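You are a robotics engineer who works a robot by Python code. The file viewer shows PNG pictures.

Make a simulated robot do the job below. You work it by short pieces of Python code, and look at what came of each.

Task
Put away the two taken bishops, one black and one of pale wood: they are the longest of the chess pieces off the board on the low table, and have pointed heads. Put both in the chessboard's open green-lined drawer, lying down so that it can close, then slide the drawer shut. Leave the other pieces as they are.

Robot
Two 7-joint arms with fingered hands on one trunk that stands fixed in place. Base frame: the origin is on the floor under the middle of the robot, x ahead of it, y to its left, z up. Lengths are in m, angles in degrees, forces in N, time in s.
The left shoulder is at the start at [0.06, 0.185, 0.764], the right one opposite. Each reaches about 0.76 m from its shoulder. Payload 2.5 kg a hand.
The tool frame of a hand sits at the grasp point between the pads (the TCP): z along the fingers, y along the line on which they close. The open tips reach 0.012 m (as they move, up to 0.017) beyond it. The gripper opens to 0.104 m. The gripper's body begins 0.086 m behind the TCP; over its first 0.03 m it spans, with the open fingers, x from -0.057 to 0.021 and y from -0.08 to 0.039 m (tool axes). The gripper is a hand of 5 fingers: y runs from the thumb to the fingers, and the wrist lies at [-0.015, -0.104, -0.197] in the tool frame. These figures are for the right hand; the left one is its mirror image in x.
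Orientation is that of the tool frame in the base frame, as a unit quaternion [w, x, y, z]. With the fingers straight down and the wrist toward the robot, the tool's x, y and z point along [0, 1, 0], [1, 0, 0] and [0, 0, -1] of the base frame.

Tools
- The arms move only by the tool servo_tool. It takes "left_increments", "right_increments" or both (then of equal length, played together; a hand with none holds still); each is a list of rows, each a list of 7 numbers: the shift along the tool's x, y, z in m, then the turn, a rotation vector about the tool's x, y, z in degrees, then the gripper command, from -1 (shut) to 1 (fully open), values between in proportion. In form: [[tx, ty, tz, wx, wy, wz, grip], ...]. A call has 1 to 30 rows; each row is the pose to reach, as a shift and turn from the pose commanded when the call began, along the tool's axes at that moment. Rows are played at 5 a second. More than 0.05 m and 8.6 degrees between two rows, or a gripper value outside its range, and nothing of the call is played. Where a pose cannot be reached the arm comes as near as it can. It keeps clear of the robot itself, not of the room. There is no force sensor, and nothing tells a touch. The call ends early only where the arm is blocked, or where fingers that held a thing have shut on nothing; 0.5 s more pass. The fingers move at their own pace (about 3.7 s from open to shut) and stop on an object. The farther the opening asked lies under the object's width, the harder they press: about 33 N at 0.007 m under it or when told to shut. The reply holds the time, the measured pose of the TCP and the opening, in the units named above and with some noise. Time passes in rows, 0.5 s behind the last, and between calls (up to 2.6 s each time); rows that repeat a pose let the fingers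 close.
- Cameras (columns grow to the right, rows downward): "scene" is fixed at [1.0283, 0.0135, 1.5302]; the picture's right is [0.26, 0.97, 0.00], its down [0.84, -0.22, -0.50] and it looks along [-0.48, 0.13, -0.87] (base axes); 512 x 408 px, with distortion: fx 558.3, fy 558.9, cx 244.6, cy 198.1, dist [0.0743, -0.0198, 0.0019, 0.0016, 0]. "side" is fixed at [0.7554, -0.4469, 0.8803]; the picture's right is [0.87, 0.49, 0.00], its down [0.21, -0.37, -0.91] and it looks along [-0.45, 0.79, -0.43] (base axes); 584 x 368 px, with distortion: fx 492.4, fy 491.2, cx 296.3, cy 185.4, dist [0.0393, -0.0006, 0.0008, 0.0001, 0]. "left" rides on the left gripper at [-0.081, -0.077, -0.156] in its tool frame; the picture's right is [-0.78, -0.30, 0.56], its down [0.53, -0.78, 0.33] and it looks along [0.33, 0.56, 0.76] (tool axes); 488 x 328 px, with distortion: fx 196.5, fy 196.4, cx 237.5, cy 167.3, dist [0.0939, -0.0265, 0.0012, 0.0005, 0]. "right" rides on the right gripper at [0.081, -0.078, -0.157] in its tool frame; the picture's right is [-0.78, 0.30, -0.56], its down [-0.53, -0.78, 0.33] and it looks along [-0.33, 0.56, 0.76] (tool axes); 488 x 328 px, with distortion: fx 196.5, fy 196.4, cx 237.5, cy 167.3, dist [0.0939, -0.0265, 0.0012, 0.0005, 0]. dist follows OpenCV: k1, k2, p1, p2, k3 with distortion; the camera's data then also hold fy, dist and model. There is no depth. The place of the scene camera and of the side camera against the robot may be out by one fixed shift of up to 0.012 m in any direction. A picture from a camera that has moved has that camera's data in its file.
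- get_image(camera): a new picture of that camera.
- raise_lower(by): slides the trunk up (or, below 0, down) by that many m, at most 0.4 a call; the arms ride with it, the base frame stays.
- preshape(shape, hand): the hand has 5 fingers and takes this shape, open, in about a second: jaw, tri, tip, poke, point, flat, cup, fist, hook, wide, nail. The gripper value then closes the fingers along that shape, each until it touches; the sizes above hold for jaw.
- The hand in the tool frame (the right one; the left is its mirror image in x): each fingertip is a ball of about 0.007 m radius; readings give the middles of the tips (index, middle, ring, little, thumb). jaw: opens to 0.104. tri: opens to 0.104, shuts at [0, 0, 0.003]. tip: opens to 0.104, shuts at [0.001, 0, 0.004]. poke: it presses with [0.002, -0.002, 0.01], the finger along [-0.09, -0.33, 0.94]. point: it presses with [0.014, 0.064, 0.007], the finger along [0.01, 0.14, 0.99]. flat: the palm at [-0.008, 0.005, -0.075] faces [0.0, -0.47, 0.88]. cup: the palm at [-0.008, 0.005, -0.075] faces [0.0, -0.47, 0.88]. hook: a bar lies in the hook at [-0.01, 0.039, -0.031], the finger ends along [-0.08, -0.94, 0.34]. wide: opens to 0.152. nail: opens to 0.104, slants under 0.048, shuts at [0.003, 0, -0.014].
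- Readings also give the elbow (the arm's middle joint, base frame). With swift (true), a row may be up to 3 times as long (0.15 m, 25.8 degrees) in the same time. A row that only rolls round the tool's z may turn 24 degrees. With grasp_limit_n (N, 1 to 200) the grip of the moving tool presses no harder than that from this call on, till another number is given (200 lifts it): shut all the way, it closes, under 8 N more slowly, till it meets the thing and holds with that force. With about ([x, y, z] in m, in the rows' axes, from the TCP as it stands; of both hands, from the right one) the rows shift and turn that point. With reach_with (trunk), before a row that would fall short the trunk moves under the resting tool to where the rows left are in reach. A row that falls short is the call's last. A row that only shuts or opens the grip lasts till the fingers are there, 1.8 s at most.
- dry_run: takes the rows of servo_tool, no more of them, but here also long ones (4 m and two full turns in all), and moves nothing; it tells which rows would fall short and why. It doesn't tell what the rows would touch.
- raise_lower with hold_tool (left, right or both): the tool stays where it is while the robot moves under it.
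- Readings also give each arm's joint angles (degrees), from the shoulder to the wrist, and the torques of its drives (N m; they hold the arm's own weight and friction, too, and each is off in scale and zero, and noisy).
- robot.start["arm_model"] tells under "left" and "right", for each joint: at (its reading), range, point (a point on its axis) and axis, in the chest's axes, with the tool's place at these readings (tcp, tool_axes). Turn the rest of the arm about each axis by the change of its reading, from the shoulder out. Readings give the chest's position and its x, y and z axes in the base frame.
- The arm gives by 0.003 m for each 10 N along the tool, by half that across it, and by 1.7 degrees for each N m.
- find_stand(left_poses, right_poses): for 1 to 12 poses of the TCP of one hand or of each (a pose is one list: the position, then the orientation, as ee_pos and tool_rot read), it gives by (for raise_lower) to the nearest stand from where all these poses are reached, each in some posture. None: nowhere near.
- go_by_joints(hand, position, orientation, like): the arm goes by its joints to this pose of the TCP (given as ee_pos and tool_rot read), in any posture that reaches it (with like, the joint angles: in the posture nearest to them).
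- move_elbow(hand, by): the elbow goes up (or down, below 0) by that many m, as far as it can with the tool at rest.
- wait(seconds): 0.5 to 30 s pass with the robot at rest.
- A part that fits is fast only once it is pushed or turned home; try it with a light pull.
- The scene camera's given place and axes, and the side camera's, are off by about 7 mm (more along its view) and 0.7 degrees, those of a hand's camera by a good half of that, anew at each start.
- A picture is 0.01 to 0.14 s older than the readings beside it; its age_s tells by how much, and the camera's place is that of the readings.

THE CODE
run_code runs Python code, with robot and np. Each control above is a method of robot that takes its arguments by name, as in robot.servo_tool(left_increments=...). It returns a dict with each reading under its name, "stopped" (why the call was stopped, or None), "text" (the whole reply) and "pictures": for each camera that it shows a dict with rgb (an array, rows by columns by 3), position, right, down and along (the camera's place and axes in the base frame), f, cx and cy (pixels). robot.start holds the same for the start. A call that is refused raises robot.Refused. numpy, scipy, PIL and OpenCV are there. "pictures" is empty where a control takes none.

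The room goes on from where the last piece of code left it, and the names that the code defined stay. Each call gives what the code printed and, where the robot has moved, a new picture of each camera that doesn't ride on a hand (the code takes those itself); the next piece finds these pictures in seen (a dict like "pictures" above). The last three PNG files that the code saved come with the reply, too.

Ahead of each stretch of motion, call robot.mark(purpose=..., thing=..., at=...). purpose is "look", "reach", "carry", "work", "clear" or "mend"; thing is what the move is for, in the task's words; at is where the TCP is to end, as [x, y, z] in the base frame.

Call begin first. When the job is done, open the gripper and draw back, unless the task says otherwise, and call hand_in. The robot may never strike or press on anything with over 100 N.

Request:
begin()

```text
The code runs in /workdir/runs/start0.
time: 0.0
left_ee_pos: [0.3677, 0.4101, 0.6975]
left_tool_rot: [0.0, 0.708, 0.706, 0.0]
left_finger_gap: 0.1035
left_shape: jaw
left_fingertips: [[-0.0068, 0.0573, 0.0035], [0.0117, 0.0592, 0.004], [0.0276, 0.0595, 0.0004], [0.0433, 0.0568, -0.0195], [-0.0001, -0.059, 0.0018]]
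left_joint angles: [2.0, 76.2, 40.5, 109.1, 80.8, -98.0, 9.9]
left_joint torques: [3.55, 8.39, 3.79, 0.48, -0.06, 0.73, -0.06]
left_elbow: [0.0775, 0.4475, 0.713]
right_ee_pos: [0.531, -0.0272, 0.6653]
right_tool_rot: [-0.001, 0.707, 0.707, 0.001]
right_finger_gap: 0.1036
right_shape: jaw
right_fingertips: [[0.0058, 0.0583, 0.0026], [-0.0108, 0.0593, 0.0037], [-0.0285, 0.0587, -0.0001], [-0.0427, 0.0564, -0.0191], [-0.0002, -0.0595, 0.0019]]
right_joint angles: [96.3, 22.1, -78.0, 89.2, -118.3, 89.1, -115.7]
right_joint torques: [11.22, -0.33, 4.96, -0.81, -0.64, -0.29, -0.06]
right_elbow: [0.3129, -0.2708, 0.7977]
trunk travel left (down, up): [-0.159, 0.781]
chest position: [-0.0004, -0.0009, 0.7637]
chest axes: [[1.0, -0.0002, 0.0], [0.0002, 1.0, 0.0], [0.0, 0.0, 1.0]]
at 0 s; pictures: scene, side
```

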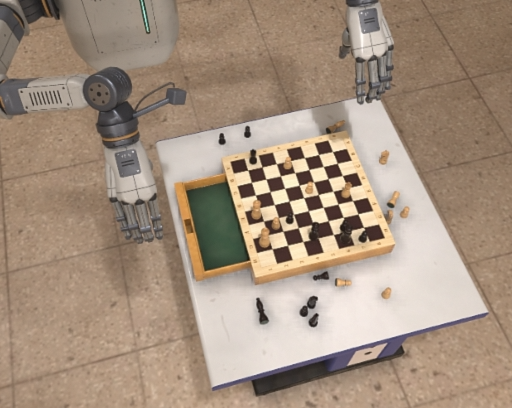

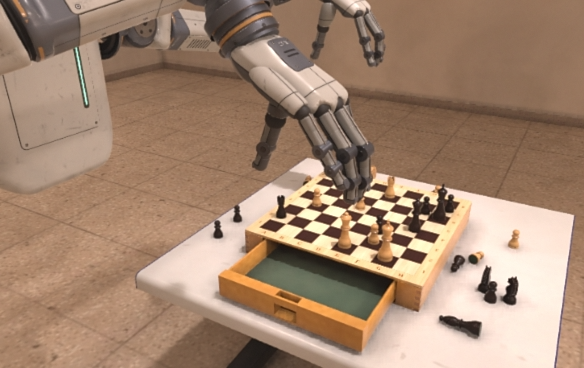

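```python
from PIL import Image
import cv2, json
print(robot.start.keys())
print(robot.start['arm_model'])
P={}
for c in ['scene','side','left','right']:
    r=robot.get_image(camera=c)
    P[c]=r['pictures'][c]
    print(c,{k:v for k,v in P[c].items() if k!='rgb'})
def up(p,name,box=None,s=3):
    im=Image.fromarray(p['rgb'])
    if box: im=im.crop(box)
    im=im.resize((int(im.width*s),int(im.height*s)),Image.BICUBIC); im.save(name)
up(P['scene'],'a.png',(140,80,500,400),4)
up(P['left'],'b.png',None,3)
up(P['right'],'c.png',None,3)
```

```text
dict_keys(['stopped', 'text', 'time', 'left_ee_pos', 'left_tool_rot', 'left_finger_gap', 'left_shape', 'left_fingertips', 'left_joint angles', 'left_joint torques', 'left_elbow', 'right_ee_pos', 'right_tool_rot', 'right_finger_gap', 'right_shape', 'right_fingertips', 'right_joint angles', 'right_joint torques', 'right_elbow', 'trunk travel left (down, up)', 'chest position', 'chest axes', 'pictures', 'arm_model'])
{'left': {'at': [2.0, 76.2, 40.48, 109.09, 80.83, -98.02, 9.93], 'range': [[-66.0, 170.0], [-23.0, 147.0], [-147.0, 147.0], [2.0, 144.0], [-164.0, 164.0], [-115.0, 115.0], [-172.0, 172.0]], 'point': [[0.06, 0.1262, 0.0], [0.06, 0.185, 0.0], [0.0607, 0.2637, -0.0193], [0.077, 0.4503, -0.0512], [0.1398, 0.4554, 0.0067], [0.2627, 0.4251, 0.1302], [0.2958, 0.4251, 0.0862]], 'axis': [[0.0, -1.0, 0.0], [0.9994, 0.0, 0.0349], [-0.0083, -0.9711, 0.2383], [0.6745, -0.1814, -0.7156], [-0.6949, 0.1713, -0.6984], [-0.1386, -0.9849, -0.1037], [-0.6019, 0.0006, 0.7986]], 'slides': [False, False, False, False, False, False, False], 'tcp': [0.3671, 0.41, -0.0671], 'tool_axes': [[0.0009, 1.0, -0.0001], [1.0, -0.0009, 0.0], [0.0, -0.0001, -1.0]]}, 'right': {'at': [96.26, 22.1, -78.0, 89.24, -118.27, 89.11, -115.65], 'range': [[-66.0, 170.0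], [-23.0, 147.0], [-147.0, 147.0], [2.0, 144.0], [-164.0, 164.0], [-115.0, 115.0], [-172.0, 172.0]], 'point': [[0.06, -0.1262, 0.0], [0.06, -0.185, 0.0], [0.1346, -0.2155, 0.0082], [0.3155, -0.2684, 0.0322], [0.3634, -0.2012, 0.0548], [0.4262, -0.0419, 0.0987], [0.4593, -0.0419, 0.0547]], 'axis': [[0.0, -1.0, 0.0], [0.109, 0.0, -0.994], [0.921, -0.3762, 0.101], [-0.1844, -0.1927, 0.9638], [0.3553, 0.9012, 0.2481], [-0.7198, 0.4331, -0.5425], [0.6018, -0.0002, -0.7987]], 'slides': [False, False, False, False, False, False, False], 'tcp': [0.5307, -0.0269, -0.0986], 'tool_axes': [[0.0003, 1.0, 0.0], [1.0, -0.0003, 0.0], [0.0, 0.0, -1.0]]}}
scene {'position': array([1.0283, 0.0135, 1.5302]), 'right': array([0.2593, 0.9658, 0.    ]), 'down': array([ 0.836 , -0.2244, -0.5007]), 'along': array([-0.4836,  0.1298, -0.8656]), 'f': 558.3, 'cx': 244.6, 'cy': 198.1, 'fy': 558.9, 'dist': array([ 0.0743, -0.0198,  0.0019,  0.0016,  0.    ]), 'model': 'radial', 'age_s': 0.059}
side {'position': array([ 0.7554, -0.4469,  0.8803]), 'right': array([0.8695, 0.494 , 0.    ]), 'down': array([ 0.21  , -0.3696, -0.9051]), 'along': array([-0.4471,  0.787 , -0.4251]), 'f': 492.4, 'cx': 296.3, 'cy': 185.4, 'fy': 491.2, 'dist': array([ 0.0393, -0.0006,  0.0008,  0.0001,  0.    ]), 'model': 'radial', 'age_s': 0.089}
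left {'position': array([0.2896, 0.33  , 0.8519]), 'right': array([-0.2974, -0.776 , -0.5563]), 'down': array([-0.7762,  0.5357, -0.3323]), 'along': array([ 0.5559,  0.333 , -0.7616]), 'f': 196.5, 'cx': 237.5, 'cy': 167.3, 'fy': 196.4, 'dist': array([ 0.0939, -0.0265,  0.0012,  0.0005,  0.    ]), 'model': 'radial', 'age_s': 0.027}
right {'position': array([0.4523, 0.0531, 0.822 ]), 'right': array([ 0.296 , -0.7762,  0.5568]), 'down': array([-0.7771, -0.5346, -0.3321]), 'along': array([ 0.5554, -0.3344, -0.7614]), 'f': 196.5, 'cx': 237.5, 'cy': 167.3, 'fy': 196.4, 'dist': array([ 0.0939, -0.0265,  0.0012,  0.0005,  0.    ]), 'model': 'radial', 'age_s': 0.023}
at 0 s; pictures: a.png, b.png, c.png
```

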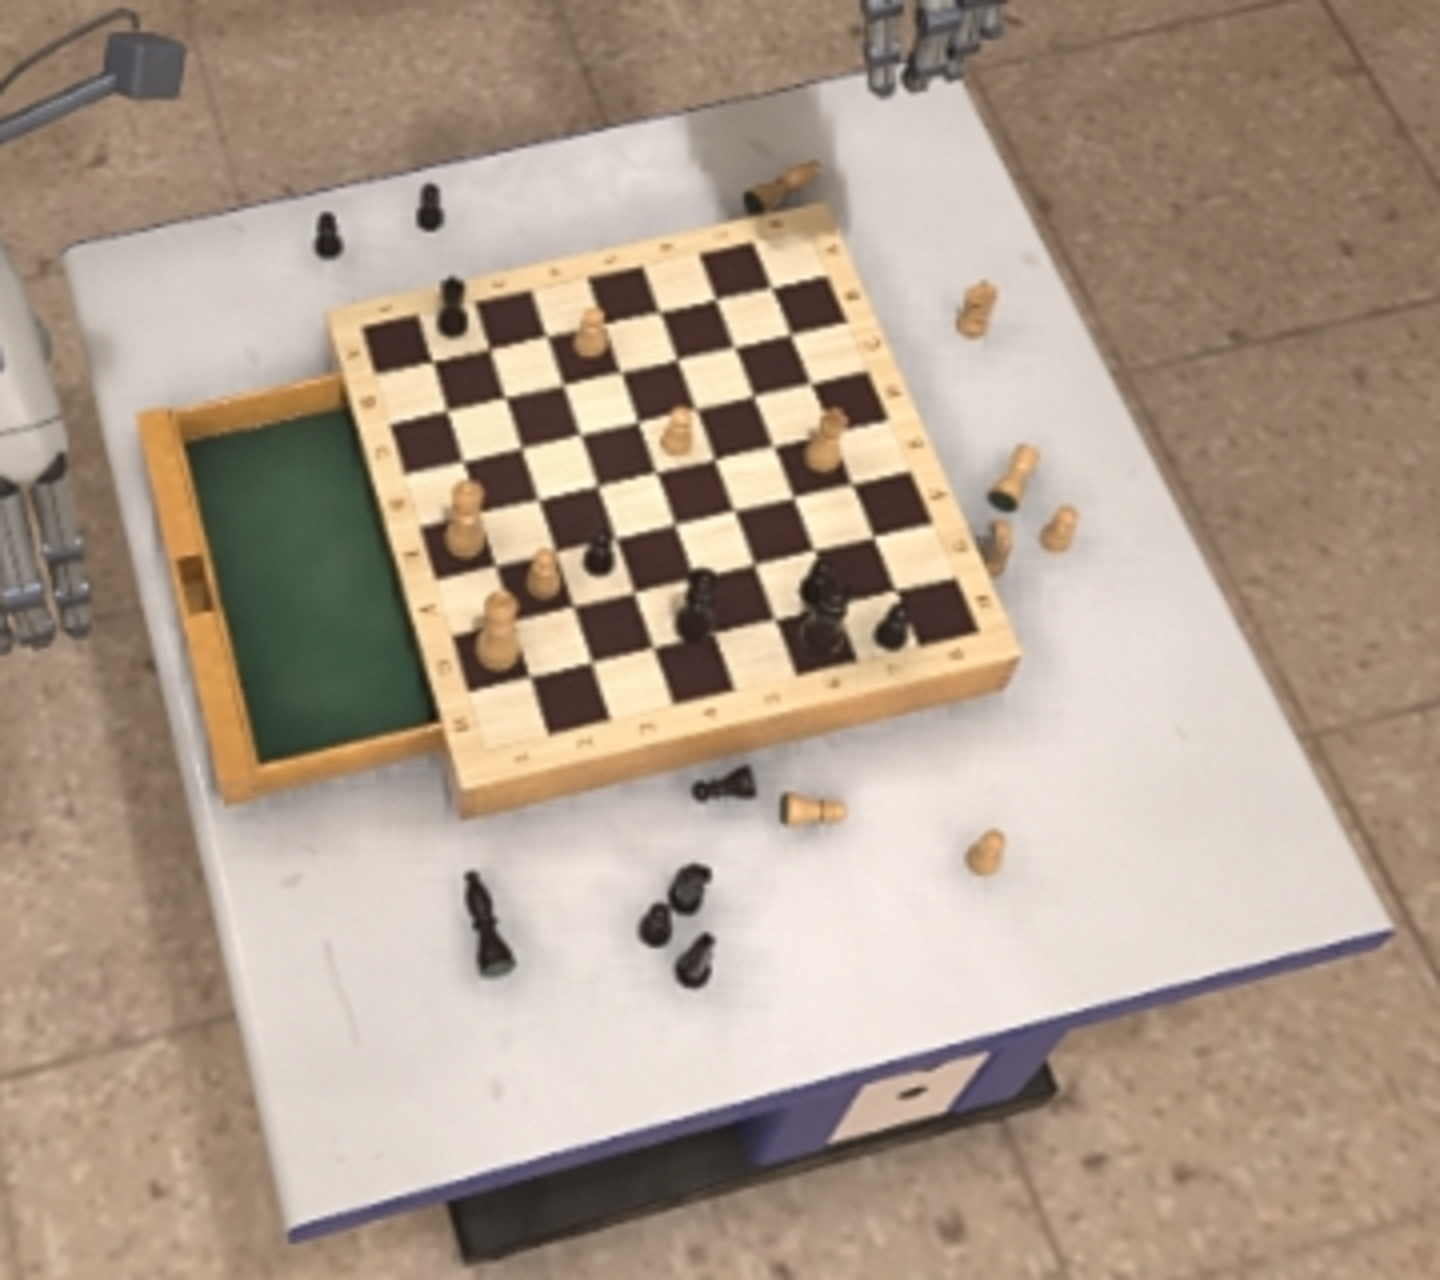

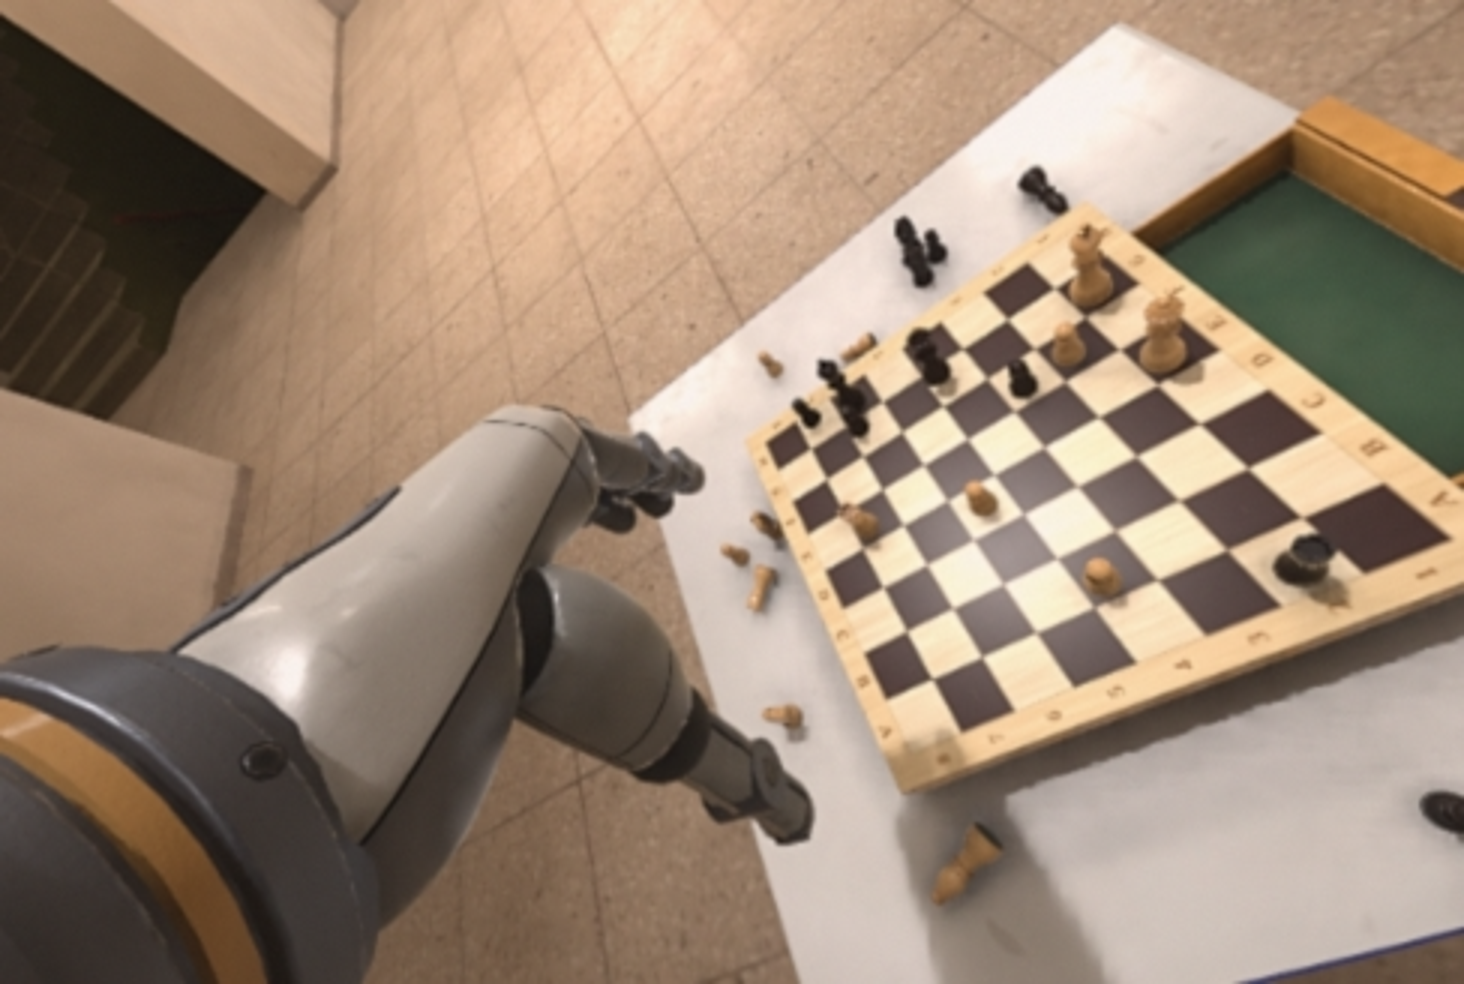

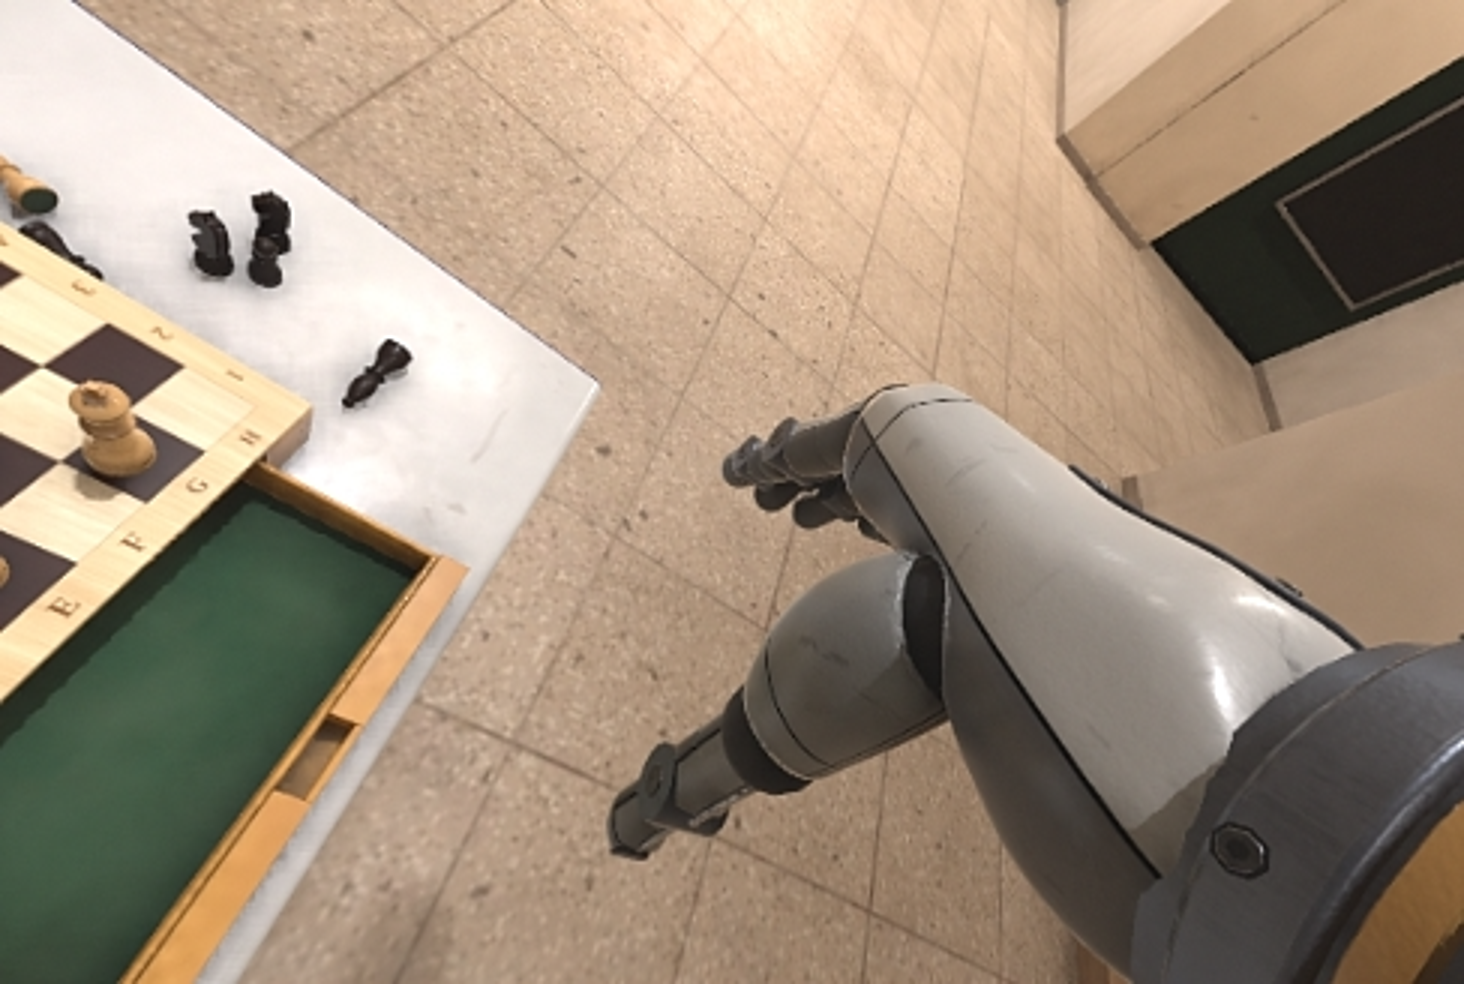

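```python
def grab(c,n=6):
    ps=[robot.get_image(camera=c)['pictures'][c] for _ in range(n)]
    p=dict(ps[0]); p['rgb']=np.mean([q['rgb'].astype(float) for q in ps],0).round().astype(np.uint8)
    for k in ['position','right','down','along']: p[k]=np.mean([q[k] for q in ps],0)
    return p
P={c:grab(c,8) for c in ['scene','side','left','right']}
P0=dict(P)
up(P['side'],'a.png',(180,130,560,368),4)
up(P['scene'],'b.png',(300,100,430,240),8)
up(P['left'],'c.png',(220,150,400,320),7)
print(robot.get_image(camera='side')['text'])
```

```text
taken
at 0 s; pictures: a.png, b.png, c.png
```

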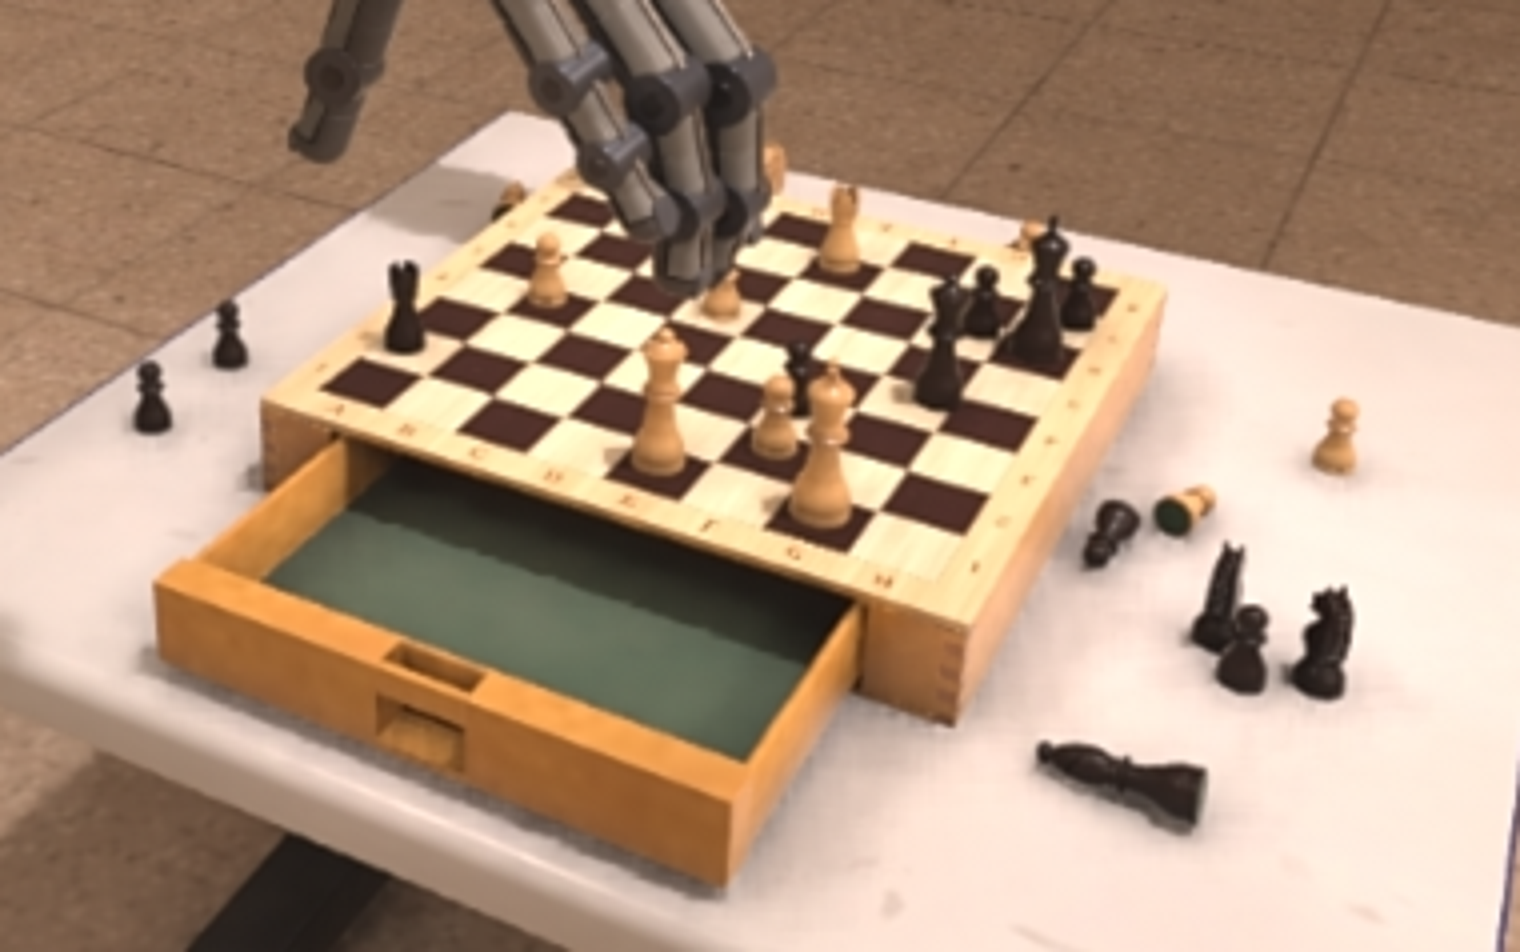

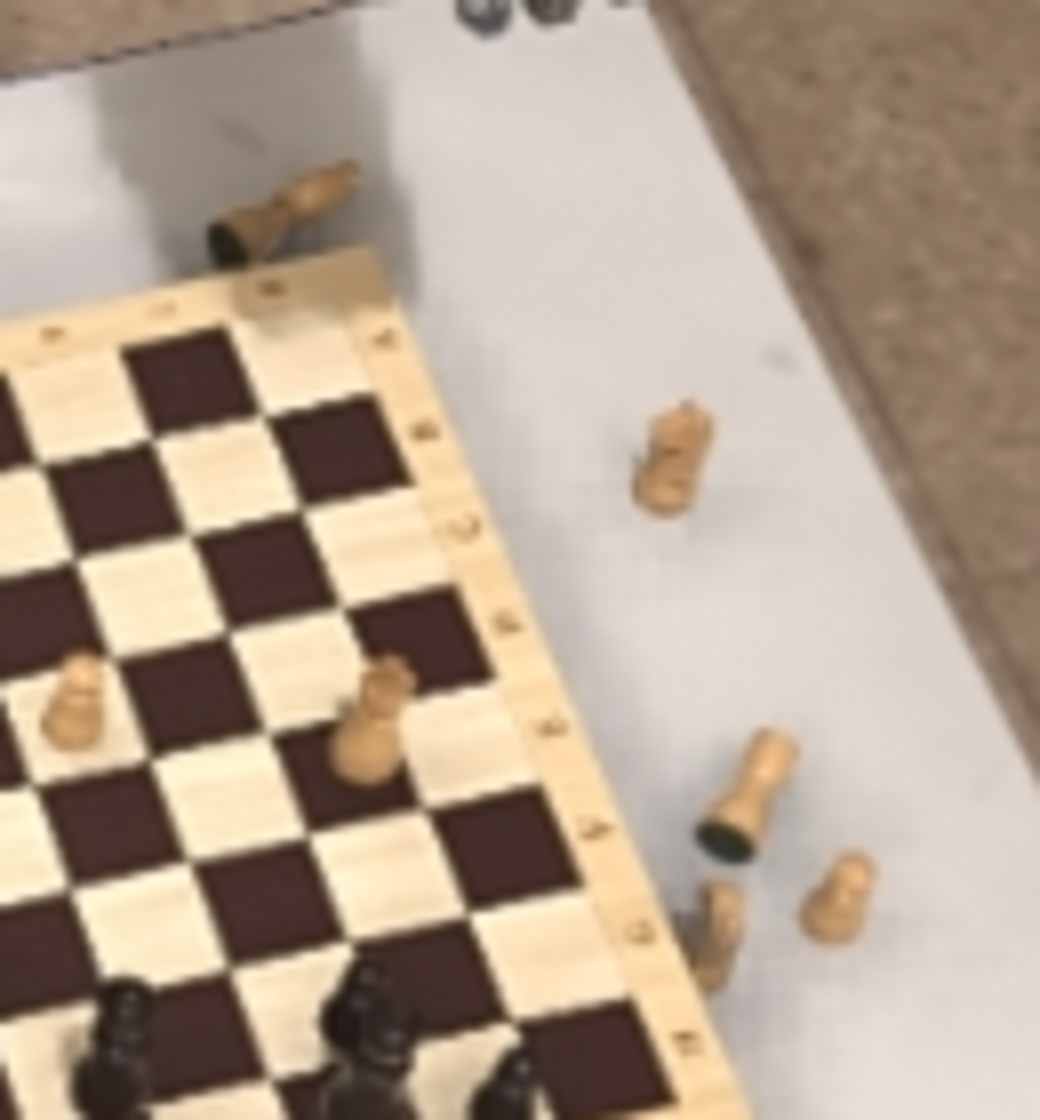

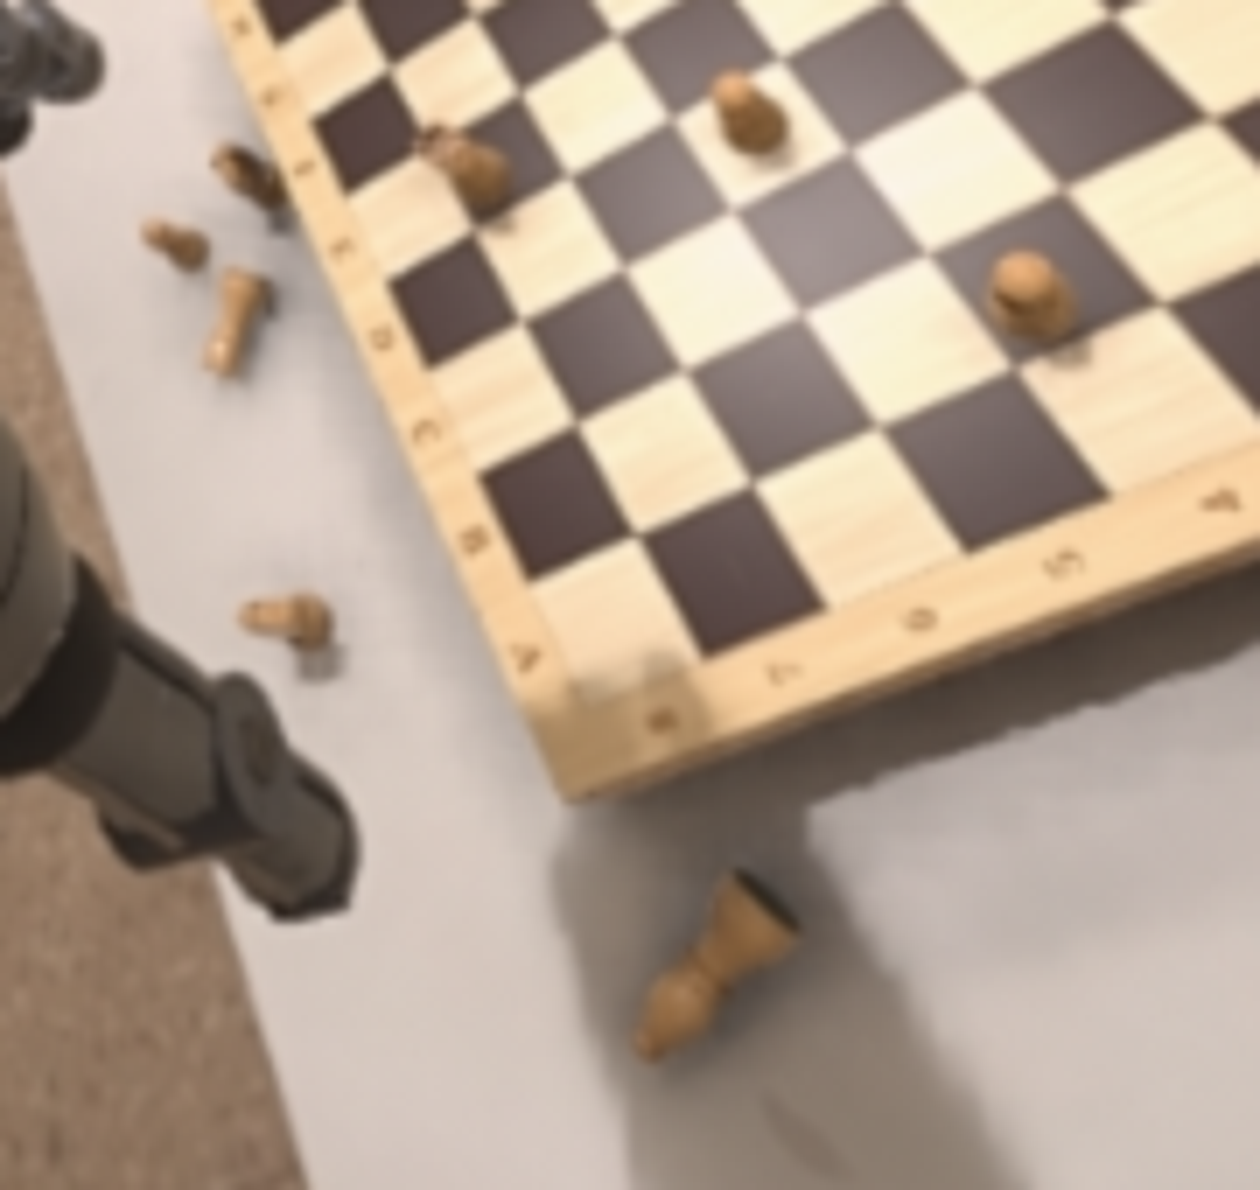

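```python
from scipy.spatial.transform import Rotation as R
from scipy.optimize import least_squares
def KD(p): return np.array([[p['f'],0,p['cx']],[0,p['fy'],p['cy']],[0,0,1.]]),np.array(p['dist'],float)
def Rc(p):
    M=np.array([p['right'],p['down'],p['along']]).T
    u,s,vt=np.linalg.svd(M); return u@vt
def proj(p,X):
    K,D=KD(p); X=np.atleast_2d(np.array(X,float))
    Xc=(X-p['position'])@Rc(p)
    return cv2.projectPoints(Xc,np.zeros(3),np.zeros(3),K,D)[0].reshape(-1,2)
def ray(p,uv):
    K,D=KD(p)
    n=cv2.undistortPointsIter(np.array(uv,float).reshape(1,1,2),K,D,None,None,(3,100,1e-10)).ravel()
    d=Rc(p)@np.array([n[0],n[1],1]); return d/np.linalg.norm(d)
def onz(p,uv,z):
    d=ray(p,uv); return p['position']+d*(z-p['position'][2])/d[2]
def tri(obs):
    A=np.zeros((3,3));b=np.zeros(3)
    for p,uv in obs:
        d=ray(p,uv);M=np.eye(3)-np.outer(d,d);A+=M;b+=M@p['position']
    X=np.linalg.solve(A,b)
    return X,[np.round(proj(p,X)[0]-uv,1) for p,uv in obs]
def cr(x,y,box,s): return np.array([box[0]+(x+.5)/s-.5,box[1]+(y+.5)/s-.5])
np.set_printoptions(precision=4,suppress=True)
sc=lambda x,y:cr(x,y,(140,80),4); sd=lambda x,y:cr(x,y,(180,130),4); h3=lambda x,y:cr(x,y,(0,0),3)
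print('A1 corner',tri([(P['scene'],sc(362,327)),(P['side'],sd(318,388)),(P['left'],h3(1452,540))]))
print('H8 corner',tri([(P['scene'],sc(978,630)),(P['side'],sd(1120,290)),(P['left'],h3(764,443))]))
print('H1 outer',tri([(P['scene'],sc(461,791)),(P['side'],sd(969,627)),(P['left'],h3(1085,202)),(P['right'],h3(312,406))]))
```

```text
A1 corner (array([0.3302, 0.1725, 0.4513]), [array([2.6, 2.5]), array([ 0.6, -1.2]), array([11.2,  1.3])])
H8 corner (array([0.6037, 0.4379, 0.4525]), [array([1.7, 3.2]), array([-3.8, -1.9]), array([ 0.4, -0.4])])
H1 outer (array([0.6198, 0.1497, 0.4452]), [array([2.2, 3.8]), array([-3.3, -1. ]), array([ 3.6, -3. ]), array([-4.2, -0.8])])
at 0 s; pictures: none, as the robot has not moved
```

```python
def undist(p,uv):
    K,D=KD(p); return cv2.undistortPointsIter(np.array(uv,float).reshape(-1,1,2),K,D,None,None,(3,100,1e-10)).reshape(-1,2)
def redist(p,n):
    K,D=KD(p); n=np.c_[n,np.ones(len(n))]
    return cv2.projectPoints(n,np.zeros(3),np.zeros(3),K,D)[0].reshape(-1,2)
seed={'scene':{(0,0):sc(362,327),(8,8):sc(978,630),(8,1):sc(551,734),(0,7):sc(752,243)},
 'side':{(0,0):sd(318,388),(8,8):sd(1120,290),(8,1):sd(965,536),(0,7):sd(567,194),(7,0):sd(847,553)},
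 'left':{(0,0):h3(1452,540),(8,8):h3(764,443),(0,7):h3(962,732),(1,8):h3(888,700),(8,1):h3(1027,262)},
 'right':{(7,0):h3(147,502),(7,1):h3(199,452),(8,1):h3(184,367),(8,2):h3(109,324),(7,2):h3(45,367),(6,1):h3(58,462)}}
# right: check labels later
IJ=np.array([(i,j) for i in range(1,8) for j in range(1,8)])
def refine(p,pred,ij,S=4,win=2.5):
    g=cv2.cvtColor(p['rgb'],cv2.COLOR_RGB2GRAY); g=cv2.resize(g,None,fx=S,fy=S,interpolation=cv2.INTER_CUBIC)
    out={}
    H,W=p['rgb'].shape[:2]
    for k,uv in zip(ij,pred):
        if not(5<uv[0]<W-6 and 5<uv[1]<H-6): continue
        c=np.array([[(uv+.5)*S-.5]],np.float32)
        c2=cv2.cornerSubPix(g,c.copy(),(int(win*S),int(win*S)),(-1,-1),(3,50,.001))
        r=(c2.ravel()+.5)/S-.5
        # point symmetry
        pt=cv2.getRectSubPix(g,(int(win*S)*2+1,)*2,tuple(map(float,c2.ravel()))).astype(float)
        a=pt-pt.mean(); cc=(a*a[::-1,::-1]).sum()/(a*a).sum()
        if np.linalg.norm(r-uv)<2.5 and cc>0.9 and pt.std()>20: out[tuple(k)]=r
    return out
obs={}
for c in ['scene','side','left']:
    s=seed[c]
    for it in range(2):
        H,_=cv2.findHomography(np.array(list(s.keys()),float),undist(P[c],list(s.values())))
        pred=redist(P[c],cv2.perspectiveTransform(IJ.astype(float).reshape(-1,1,2),H).reshape(-1,2))
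        s=refine(P[c],pred,IJ)
    obs[c]=s
    H,_=cv2.findHomography(np.array(list(s.keys()),float),undist(P[c],list(s.values())))
    pr=redist(P[c],cv2.perspectiveTransform(np.array(list(s.keys()),float).reshape(-1,1,2),H).reshape(-1,2))
    print(c,len(s),np.abs(pr-np.array(list(s.values()))).max())
up(P['right'],'a.png',(0,40,220,328),5)
```

```text
scene 39 0.24779022456445432
side 24 0.21867659685059948
left 43 0.16624549417477397
at 0 s; pictures: a.png
```

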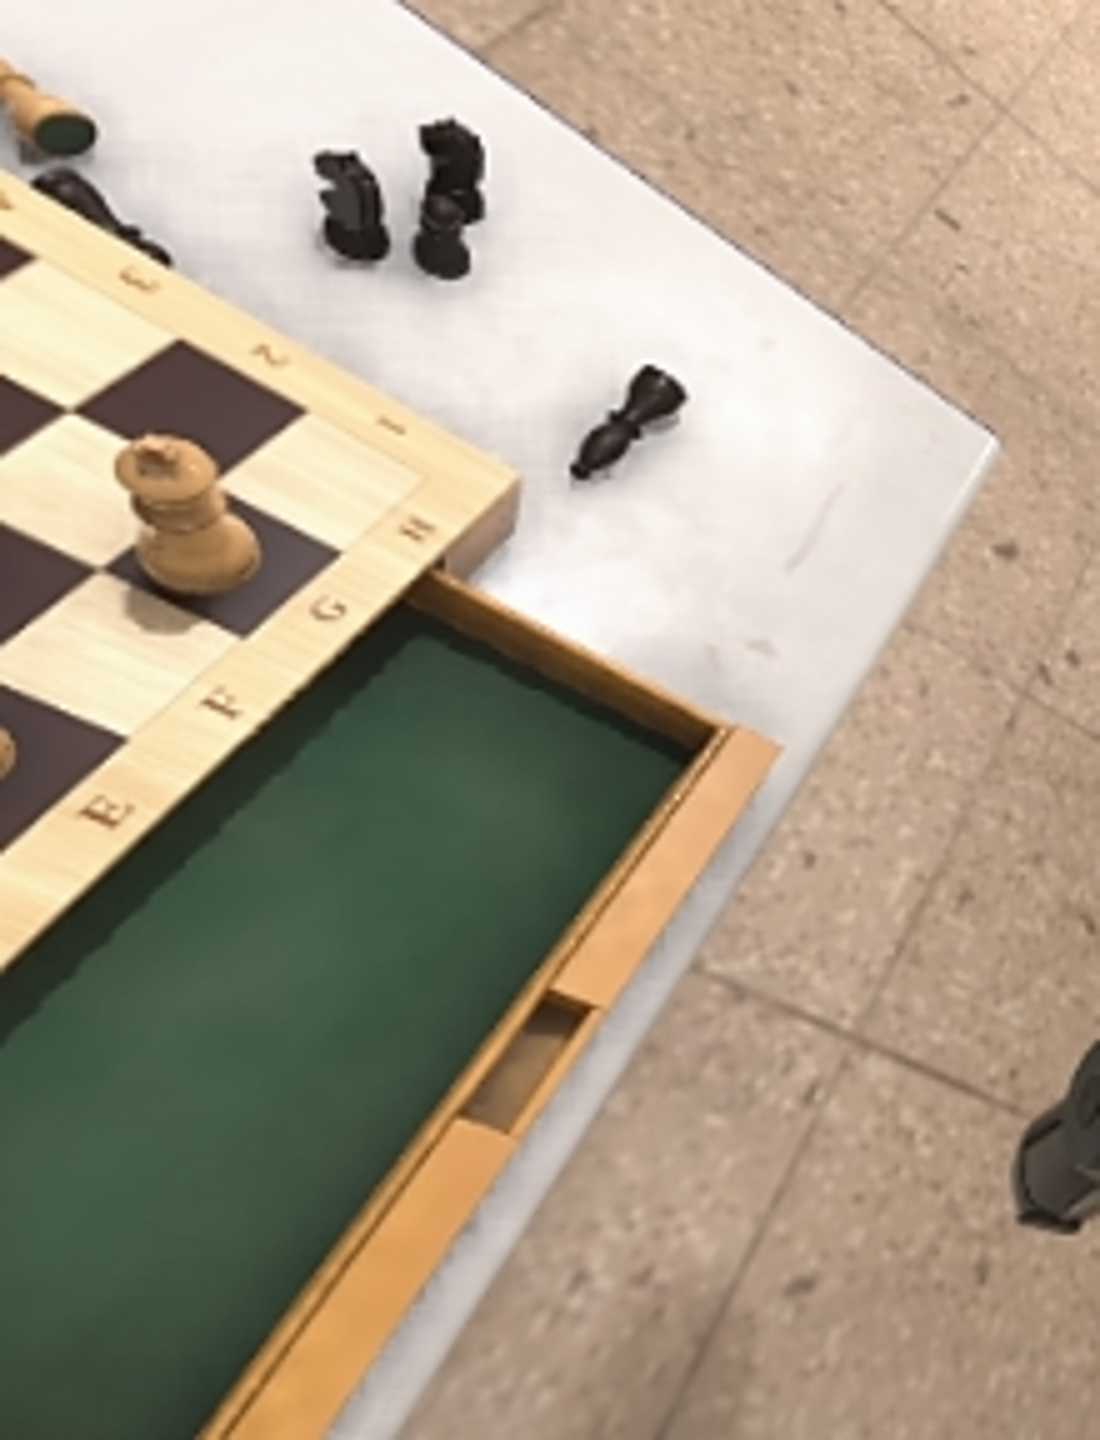

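```python
r5=lambda x,y:cr(x,y,(0,40),5)
obs['right']={(8,1):r5(309,411),(8,2):r5(180,338),(7,2):r5(71,411),(7,0):r5(343,553),(6,0):r5(245,637),(6,1):r5(100,568),(5,0):r5(129,741),(8,3):r5(37,255)}
pts={'H1top':{'scene':sc(461,791),'side':sd(969,627),'left':h3(1085,202),'right':r5(521,477)},
 'drawerFrontFarTop':{'side':sd(731,800),'right':r5(783,746),'left':h3(1329,97)},
 'tableCornerFR':{'scene':sc(289,1229),'left':h3(1118,24),'right':r5(999,441)},
 'bbTip':{'scene':sc(472,877),'side':sd(1045,752),'right':r5(579,470)}}
cams=['scene','side','left','right']
def adj(p,d):
    q=dict(p); M=R.from_rotvec(d[3:]).as_matrix()@Rc(p)
    q['position']=p['position']+d[:3]; q['right'],q['down'],q['along']=M.T; return q
def bpt(b,ij):
    ij=np.array(ij,float)-4; c,s=np.cos(b[3]),np.sin(b[3])
    return np.c_[b[0]+b[4]*(c*ij[:,0]-s*ij[:,1]),b[1]+b[4]*(s*ij[:,0]+c*ij[:,1]),np.full(len(ij),b[2])]
def res(x,full=False):
    b=x[:5]; sh=x[5:8]; out=[sh/0.006]; Q={}
    for n,c in enumerate(cams):
        d=x[8+6*n:14+6*n].copy(); k=1 if n<2 else .55
        out.append(d[:3]/(0.005*k)); out.append(d[3:]/np.radians(0.5*k))
        if n<2: d[:3]+=sh
        Q[c]=adj(P0[c],d)
        out.append(((proj(Q[c],bpt(b,list(obs[c].keys())))-np.array(list(obs[c].values())))/(0.15 if c!='right' else .4)).ravel())
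    for n,(k,o) in enumerate(pts.items()):
        X=x[32+3*n:35+3*n]
        for c,uv in o.items(): out.append((proj(Q[c],X)[0]-uv)/0.7)
    return (out,Q) if full else np.concatenate(out)
x0=np.r_[0.467,0.305,0.45,0,0.034,np.zeros(27),np.concatenate([tri([(P0[c],uv) for c,uv in o.items()])[0] for o in pts.values()])]
so=least_squares(res,x0,x_scale=0.01)
x=so.x; out,Q=res(x,True)
cov=np.linalg.inv(so.jac.T@so.jac)
print(so.cost,x[:5],np.sqrt(np.diag(cov))[:5],x[5:8])
for n,c in enumerate(cams): print(c,x[8+6*n:11+6*n],np.degrees(x[11+6*n:14+6*n]))
print([round(float(np.abs(o).max()),1) for o in out])
print(x[32:].reshape(-1,3))
```

```text
54.697199344617964 [ 0.4729  0.3007  0.4431 -0.012   0.0341] [0.0021 0.0022 0.0032 0.0029 0.0002] [ 0.0023  0.0033 -0.0069]
scene [ 0.0085 -0.0027 -0.0008] [-0.1716 -0.1024 -0.0942]
side [-0.0069  0.005  -0.0041] [-0.0819 -0.3086 -0.0079]
left [-0.0025 -0.0022  0.0058] [-0.6456  0.1547 -0.0127]
right [ 0.002   0.0015 -0.0043] [-0.1437 -0.0489  0.0262]
[1.2, 1.7, 0.3, 1.6, 1.4, 0.6, 1.4, 2.1, 2.3, 1.2, 1.6, 0.5, 1.4, 0.3, 0.4, 0.4, 0.3, 0.2, 0.6, 0.6, 1.2, 0.7, 0.6, 0.2, 0.1, 0.2]
[[0.6249 0.1455 0.4408]
 [0.5848 0.026  0.4369]
 [0.802  0.011  0.392 ]
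 [0.6574 0.1426 0.4015]]
at 0 s; pictures: none, as the robot has not moved
```

```python
def ortho(p,x0,x1,y0,y1,z,res):
    xs=np.arange(x0,x1,res); ys=np.arange(y0,y1,res)
    X,Y=np.meshgrid(xs,ys,indexing='ij')   # rows: x, cols: y
    W=np.stack([X,Y,np.full_like(X,z)],-1).reshape(-1,3)
    Xc=(W-p['position'])@Rc(p); n=Xc[:,:2]/Xc[:,2:]; r2=(n**2).sum(1); k1,k2,p1,p2,_=p['dist']
    f=1+k1*r2+k2*r2**2
    u=n[:,0]*f+2*p1*n[:,0]*n[:,1]+p2*(r2+2*n[:,0]**2); v=n[:,1]*f+p1*(r2+2*n[:,1]**2)+2*p2*n[:,0]*n[:,1]
    u=u*p['f']+p['cx']; v=v*p['fy']+p['cy']; bad=(Xc[:,2]<0)|(r2>2.5); u[bad]=-10
    return cv2.remap(p['rgb'],u.reshape(X.shape).astype(np.float32),v.reshape(X.shape).astype(np.float32),cv2.INTER_CUBIC)
ims=[ortho(Q[c],-.6,1.6,-.8,1.6,0,.003) for c in cams]
Image.fromarray(np.vstack([np.hstack(ims[:2]),np.hstack(ims[2:])])).save('a.png')
```

```text
at 0 s; pictures: a.png
```

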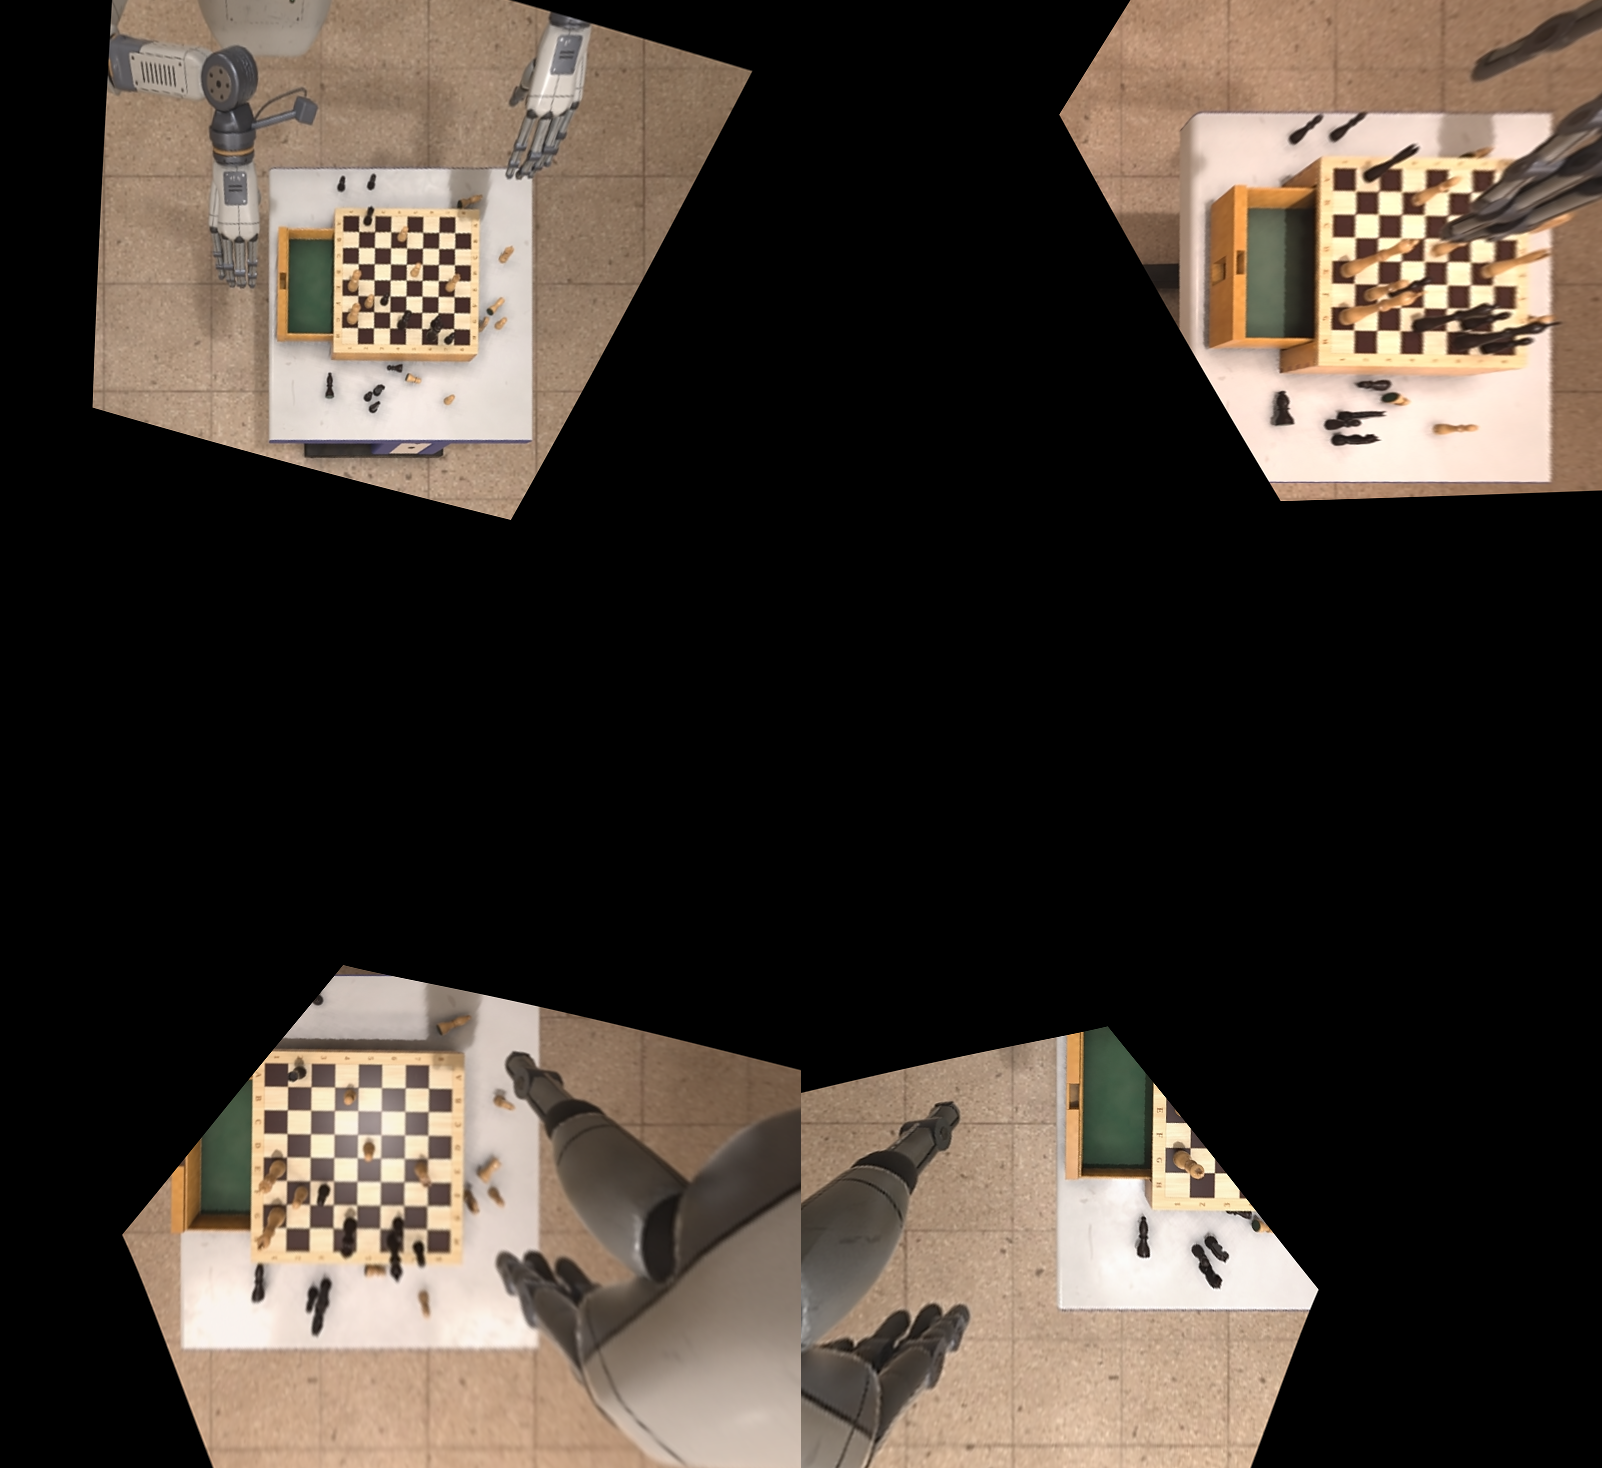

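```python
from scipy.ndimage import gaussian_filter1d
T=0.323; gx0=0.25; gy0=0.1625
fl=[]
for c,im in zip(cams,ims):
    hsv=cv2.cvtColor(im,cv2.COLOR_RGB2HSV); g=im.astype(float).mean(2)
    ok=(hsv[...,0]>6)&(hsv[...,0]<18)&(hsv[...,1]>35)&(hsv[...,1]<125)&(hsv[...,2]>90)
    n0=len(fl)
    for ax in (0,1):
        G=g if ax==0 else g.T; O=ok if ax==0 else ok.T
        o0,o1=(-.6,-.8) if ax==0 else (-.8,-.6)
        for k in range(-4,6):
            r=int(round(((gx0,gy0)[ax]+k*T-o0)/.003))
            if r<10 or r>G.shape[0]-11: continue
            for s in range(0,G.shape[1]-30,30):
                if O[r-9:r+10,s:s+30].mean()<.99: continue
                pr=G[r-9:r+10,s:s+30].mean(1); pr=pr-np.linspace(pr[:3].mean(),pr[-3:].mean(),19)
                pr=gaussian_filter1d(pr,.8); m=pr.argmin()
                if abs(m-9)>4 or pr[m]>-5 or pr.max()>-pr[m]*.5: continue
                dm=.5*(pr[m-1]-pr[m+1])/(pr[m-1]-2*pr[m]+pr[m+1])
                a=o0+(r-9+m+dm)*.003; b=o1+(s+14.5)*.003
                X=[a,b,0] if ax==0 else [b,a,0]
                fl.append((c,ax,k,proj(Q[c],X)[0]))
    print(c,len(fl)-n0)
fln={c:np.c_[undist(P0[c],[f[3] for f in fl if f[0]==c]),np.ones(sum(f[0]==c for f in fl))] for c in cams}
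flk={c:np.array([f[1:3] for f in fl if f[0]==c]) for c in cams}
def flres(Q,g):
    out=[]
    for c in cams:
        d=fln[c]@Rc(Q[c]).T; X=Q[c]['position']+d*(-Q[c]['position'][2]/d[:,2:])
        cs,sn=np.cos(g[3]),np.sin(g[3]); U=np.c_[cs*X[:,0]+sn*X[:,1]-g[0],-sn*X[:,0]+cs*X[:,1]-g[1]]
        out.append((U[np.arange(len(U)),flk[c][:,0]]-flk[c][:,1]*g[2])/0.001)
    return out
def res2(x):
    out,Q=res(x[:-4],True)
    return np.concatenate(out+flres(Q,x[-4:]))
so=least_squares(res2,np.r_[x[:44],gx0,gy0,T,0],x_scale=0.01,loss='soft_l1',f_scale=2)
x=so.x; out,Q=res(x[:-4],True)
cov=np.linalg.inv(so.jac.T@so.jac)
print(so.cost,x[:5],np.sqrt(np.diag(cov))[:5],x[5:8],x[-4:])
for n,c in enumerate(cams): print(c,x[8+6*n:11+6*n],np.degrees(x[11+6*n:14+6*n]))
print([round(float(np.abs(o).max()),1) for o in out]); print([round(float(o.std()),2) for o in flres(Q,x[-4:])])
print(x[32:44].reshape(-1,3))
```

```text
scene 49
side 35
left 34
right 53
215.52583115017705 [ 0.4736  0.3005  0.4436 -0.013   0.0341] [0.0021 0.0025 0.0017 0.0028 0.0001] [ 0.004   0.0026 -0.0079] [ 0.2481  0.1595  0.3242 -0.0007]
scene [ 0.0112 -0.0025 -0.0017] [-0.1588  0.0986 -0.1042]
side [-0.0055  0.0047 -0.003 ] [-0.0894 -0.1006  0.0272]
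left [-0.0019 -0.0039  0.007 ] [-0.4152  0.1694 -0.0537]
right [ 0.001   0.003  -0.0081] [-0.228  -0.4927  0.0189]
[1.3, 2.2, 0.3, 1.6, 1.1, 0.2, 2.2, 2.6, 1.5, 1.5, 2.9, 1.8, 1.4, 0.3, 0.4, 0.3, 0.3, 0.2, 0.8, 0.8, 1.5, 0.3, 0.8, 0.3, 0.0, 0.2]
[1.55, 2.03, 1.39, 1.46]
[[0.6257 0.1454 0.4407]
 [0.5855 0.0261 0.4366]
 [0.8027 0.0112 0.3923]
 [0.6582 0.1427 0.4011]]
at 0 s; pictures: none, as the robot has not moved
```

```python
def Rq(q): return R.from_quat([q[1],q[2],q[3],q[0]]).as_matrix()
def qR(M):
    q=R.from_matrix(M).as_quat(); return [float(q[3]),float(q[0]),float(q[1]),float(q[2])]
def tips(r,h): return np.array(r[h+'_ee_pos'])+np.array(r[h+'_fingertips'])@Rq(r[h+'_tool_rot']).T
from PIL import ImageDraw
def ov(p,box,s,X=None,rad=0.007,name=None):
    im=Image.fromarray(p['rgb']).crop(box); im=im.resize((int(im.width*s),int(im.height*s)),Image.BICUBIC)
    d=ImageDraw.Draw(im)
    if X is not None:
        for Xi in np.atleast_2d(X):
            v=Xi-p['position']; v/=np.linalg.norm(v); a=np.cross(v,[.3,.2,.9]); a/=np.linalg.norm(a); b=np.cross(v,a)
            t=np.linspace(0,2*np.pi,30)
            uv=(proj(p,Xi+rad*(np.outer(np.cos(t),a)+np.outer(np.sin(t),b)))+.5-box[:2])*s
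            d.line([tuple(u) for u in uv],fill=(0,255,255),width=1)
    if name: im.save(name)
    return im
def side_by(ims,name):
    W=sum(i.width for i in ims);H=max(i.height for i in ims); o=Image.new('RGB',(W,H)); x=0
    for i in ims: o.paste(i,(x,0)); x+=i.width
    o.save(name)
st=robot.start
side_by([ov(Q['left'],(180,125,300,300),6,tips(st,'left')),ov(Q['right'],(180,125,300,300),6,tips(st,'right'))],'a.png')
TT=np.vstack([tips(st,'left'),tips(st,'right')])
ov(Q['side'],(235,20,400,215),6,TT,name='b.png')
side_by([ov(Q['scene'],(100,170,180,260),8,TT),ov(Q['scene'],(325,30,405,120),8,TT)],'c.png')
```

```text
at 0 s; pictures: a.png, b.png, c.png
```

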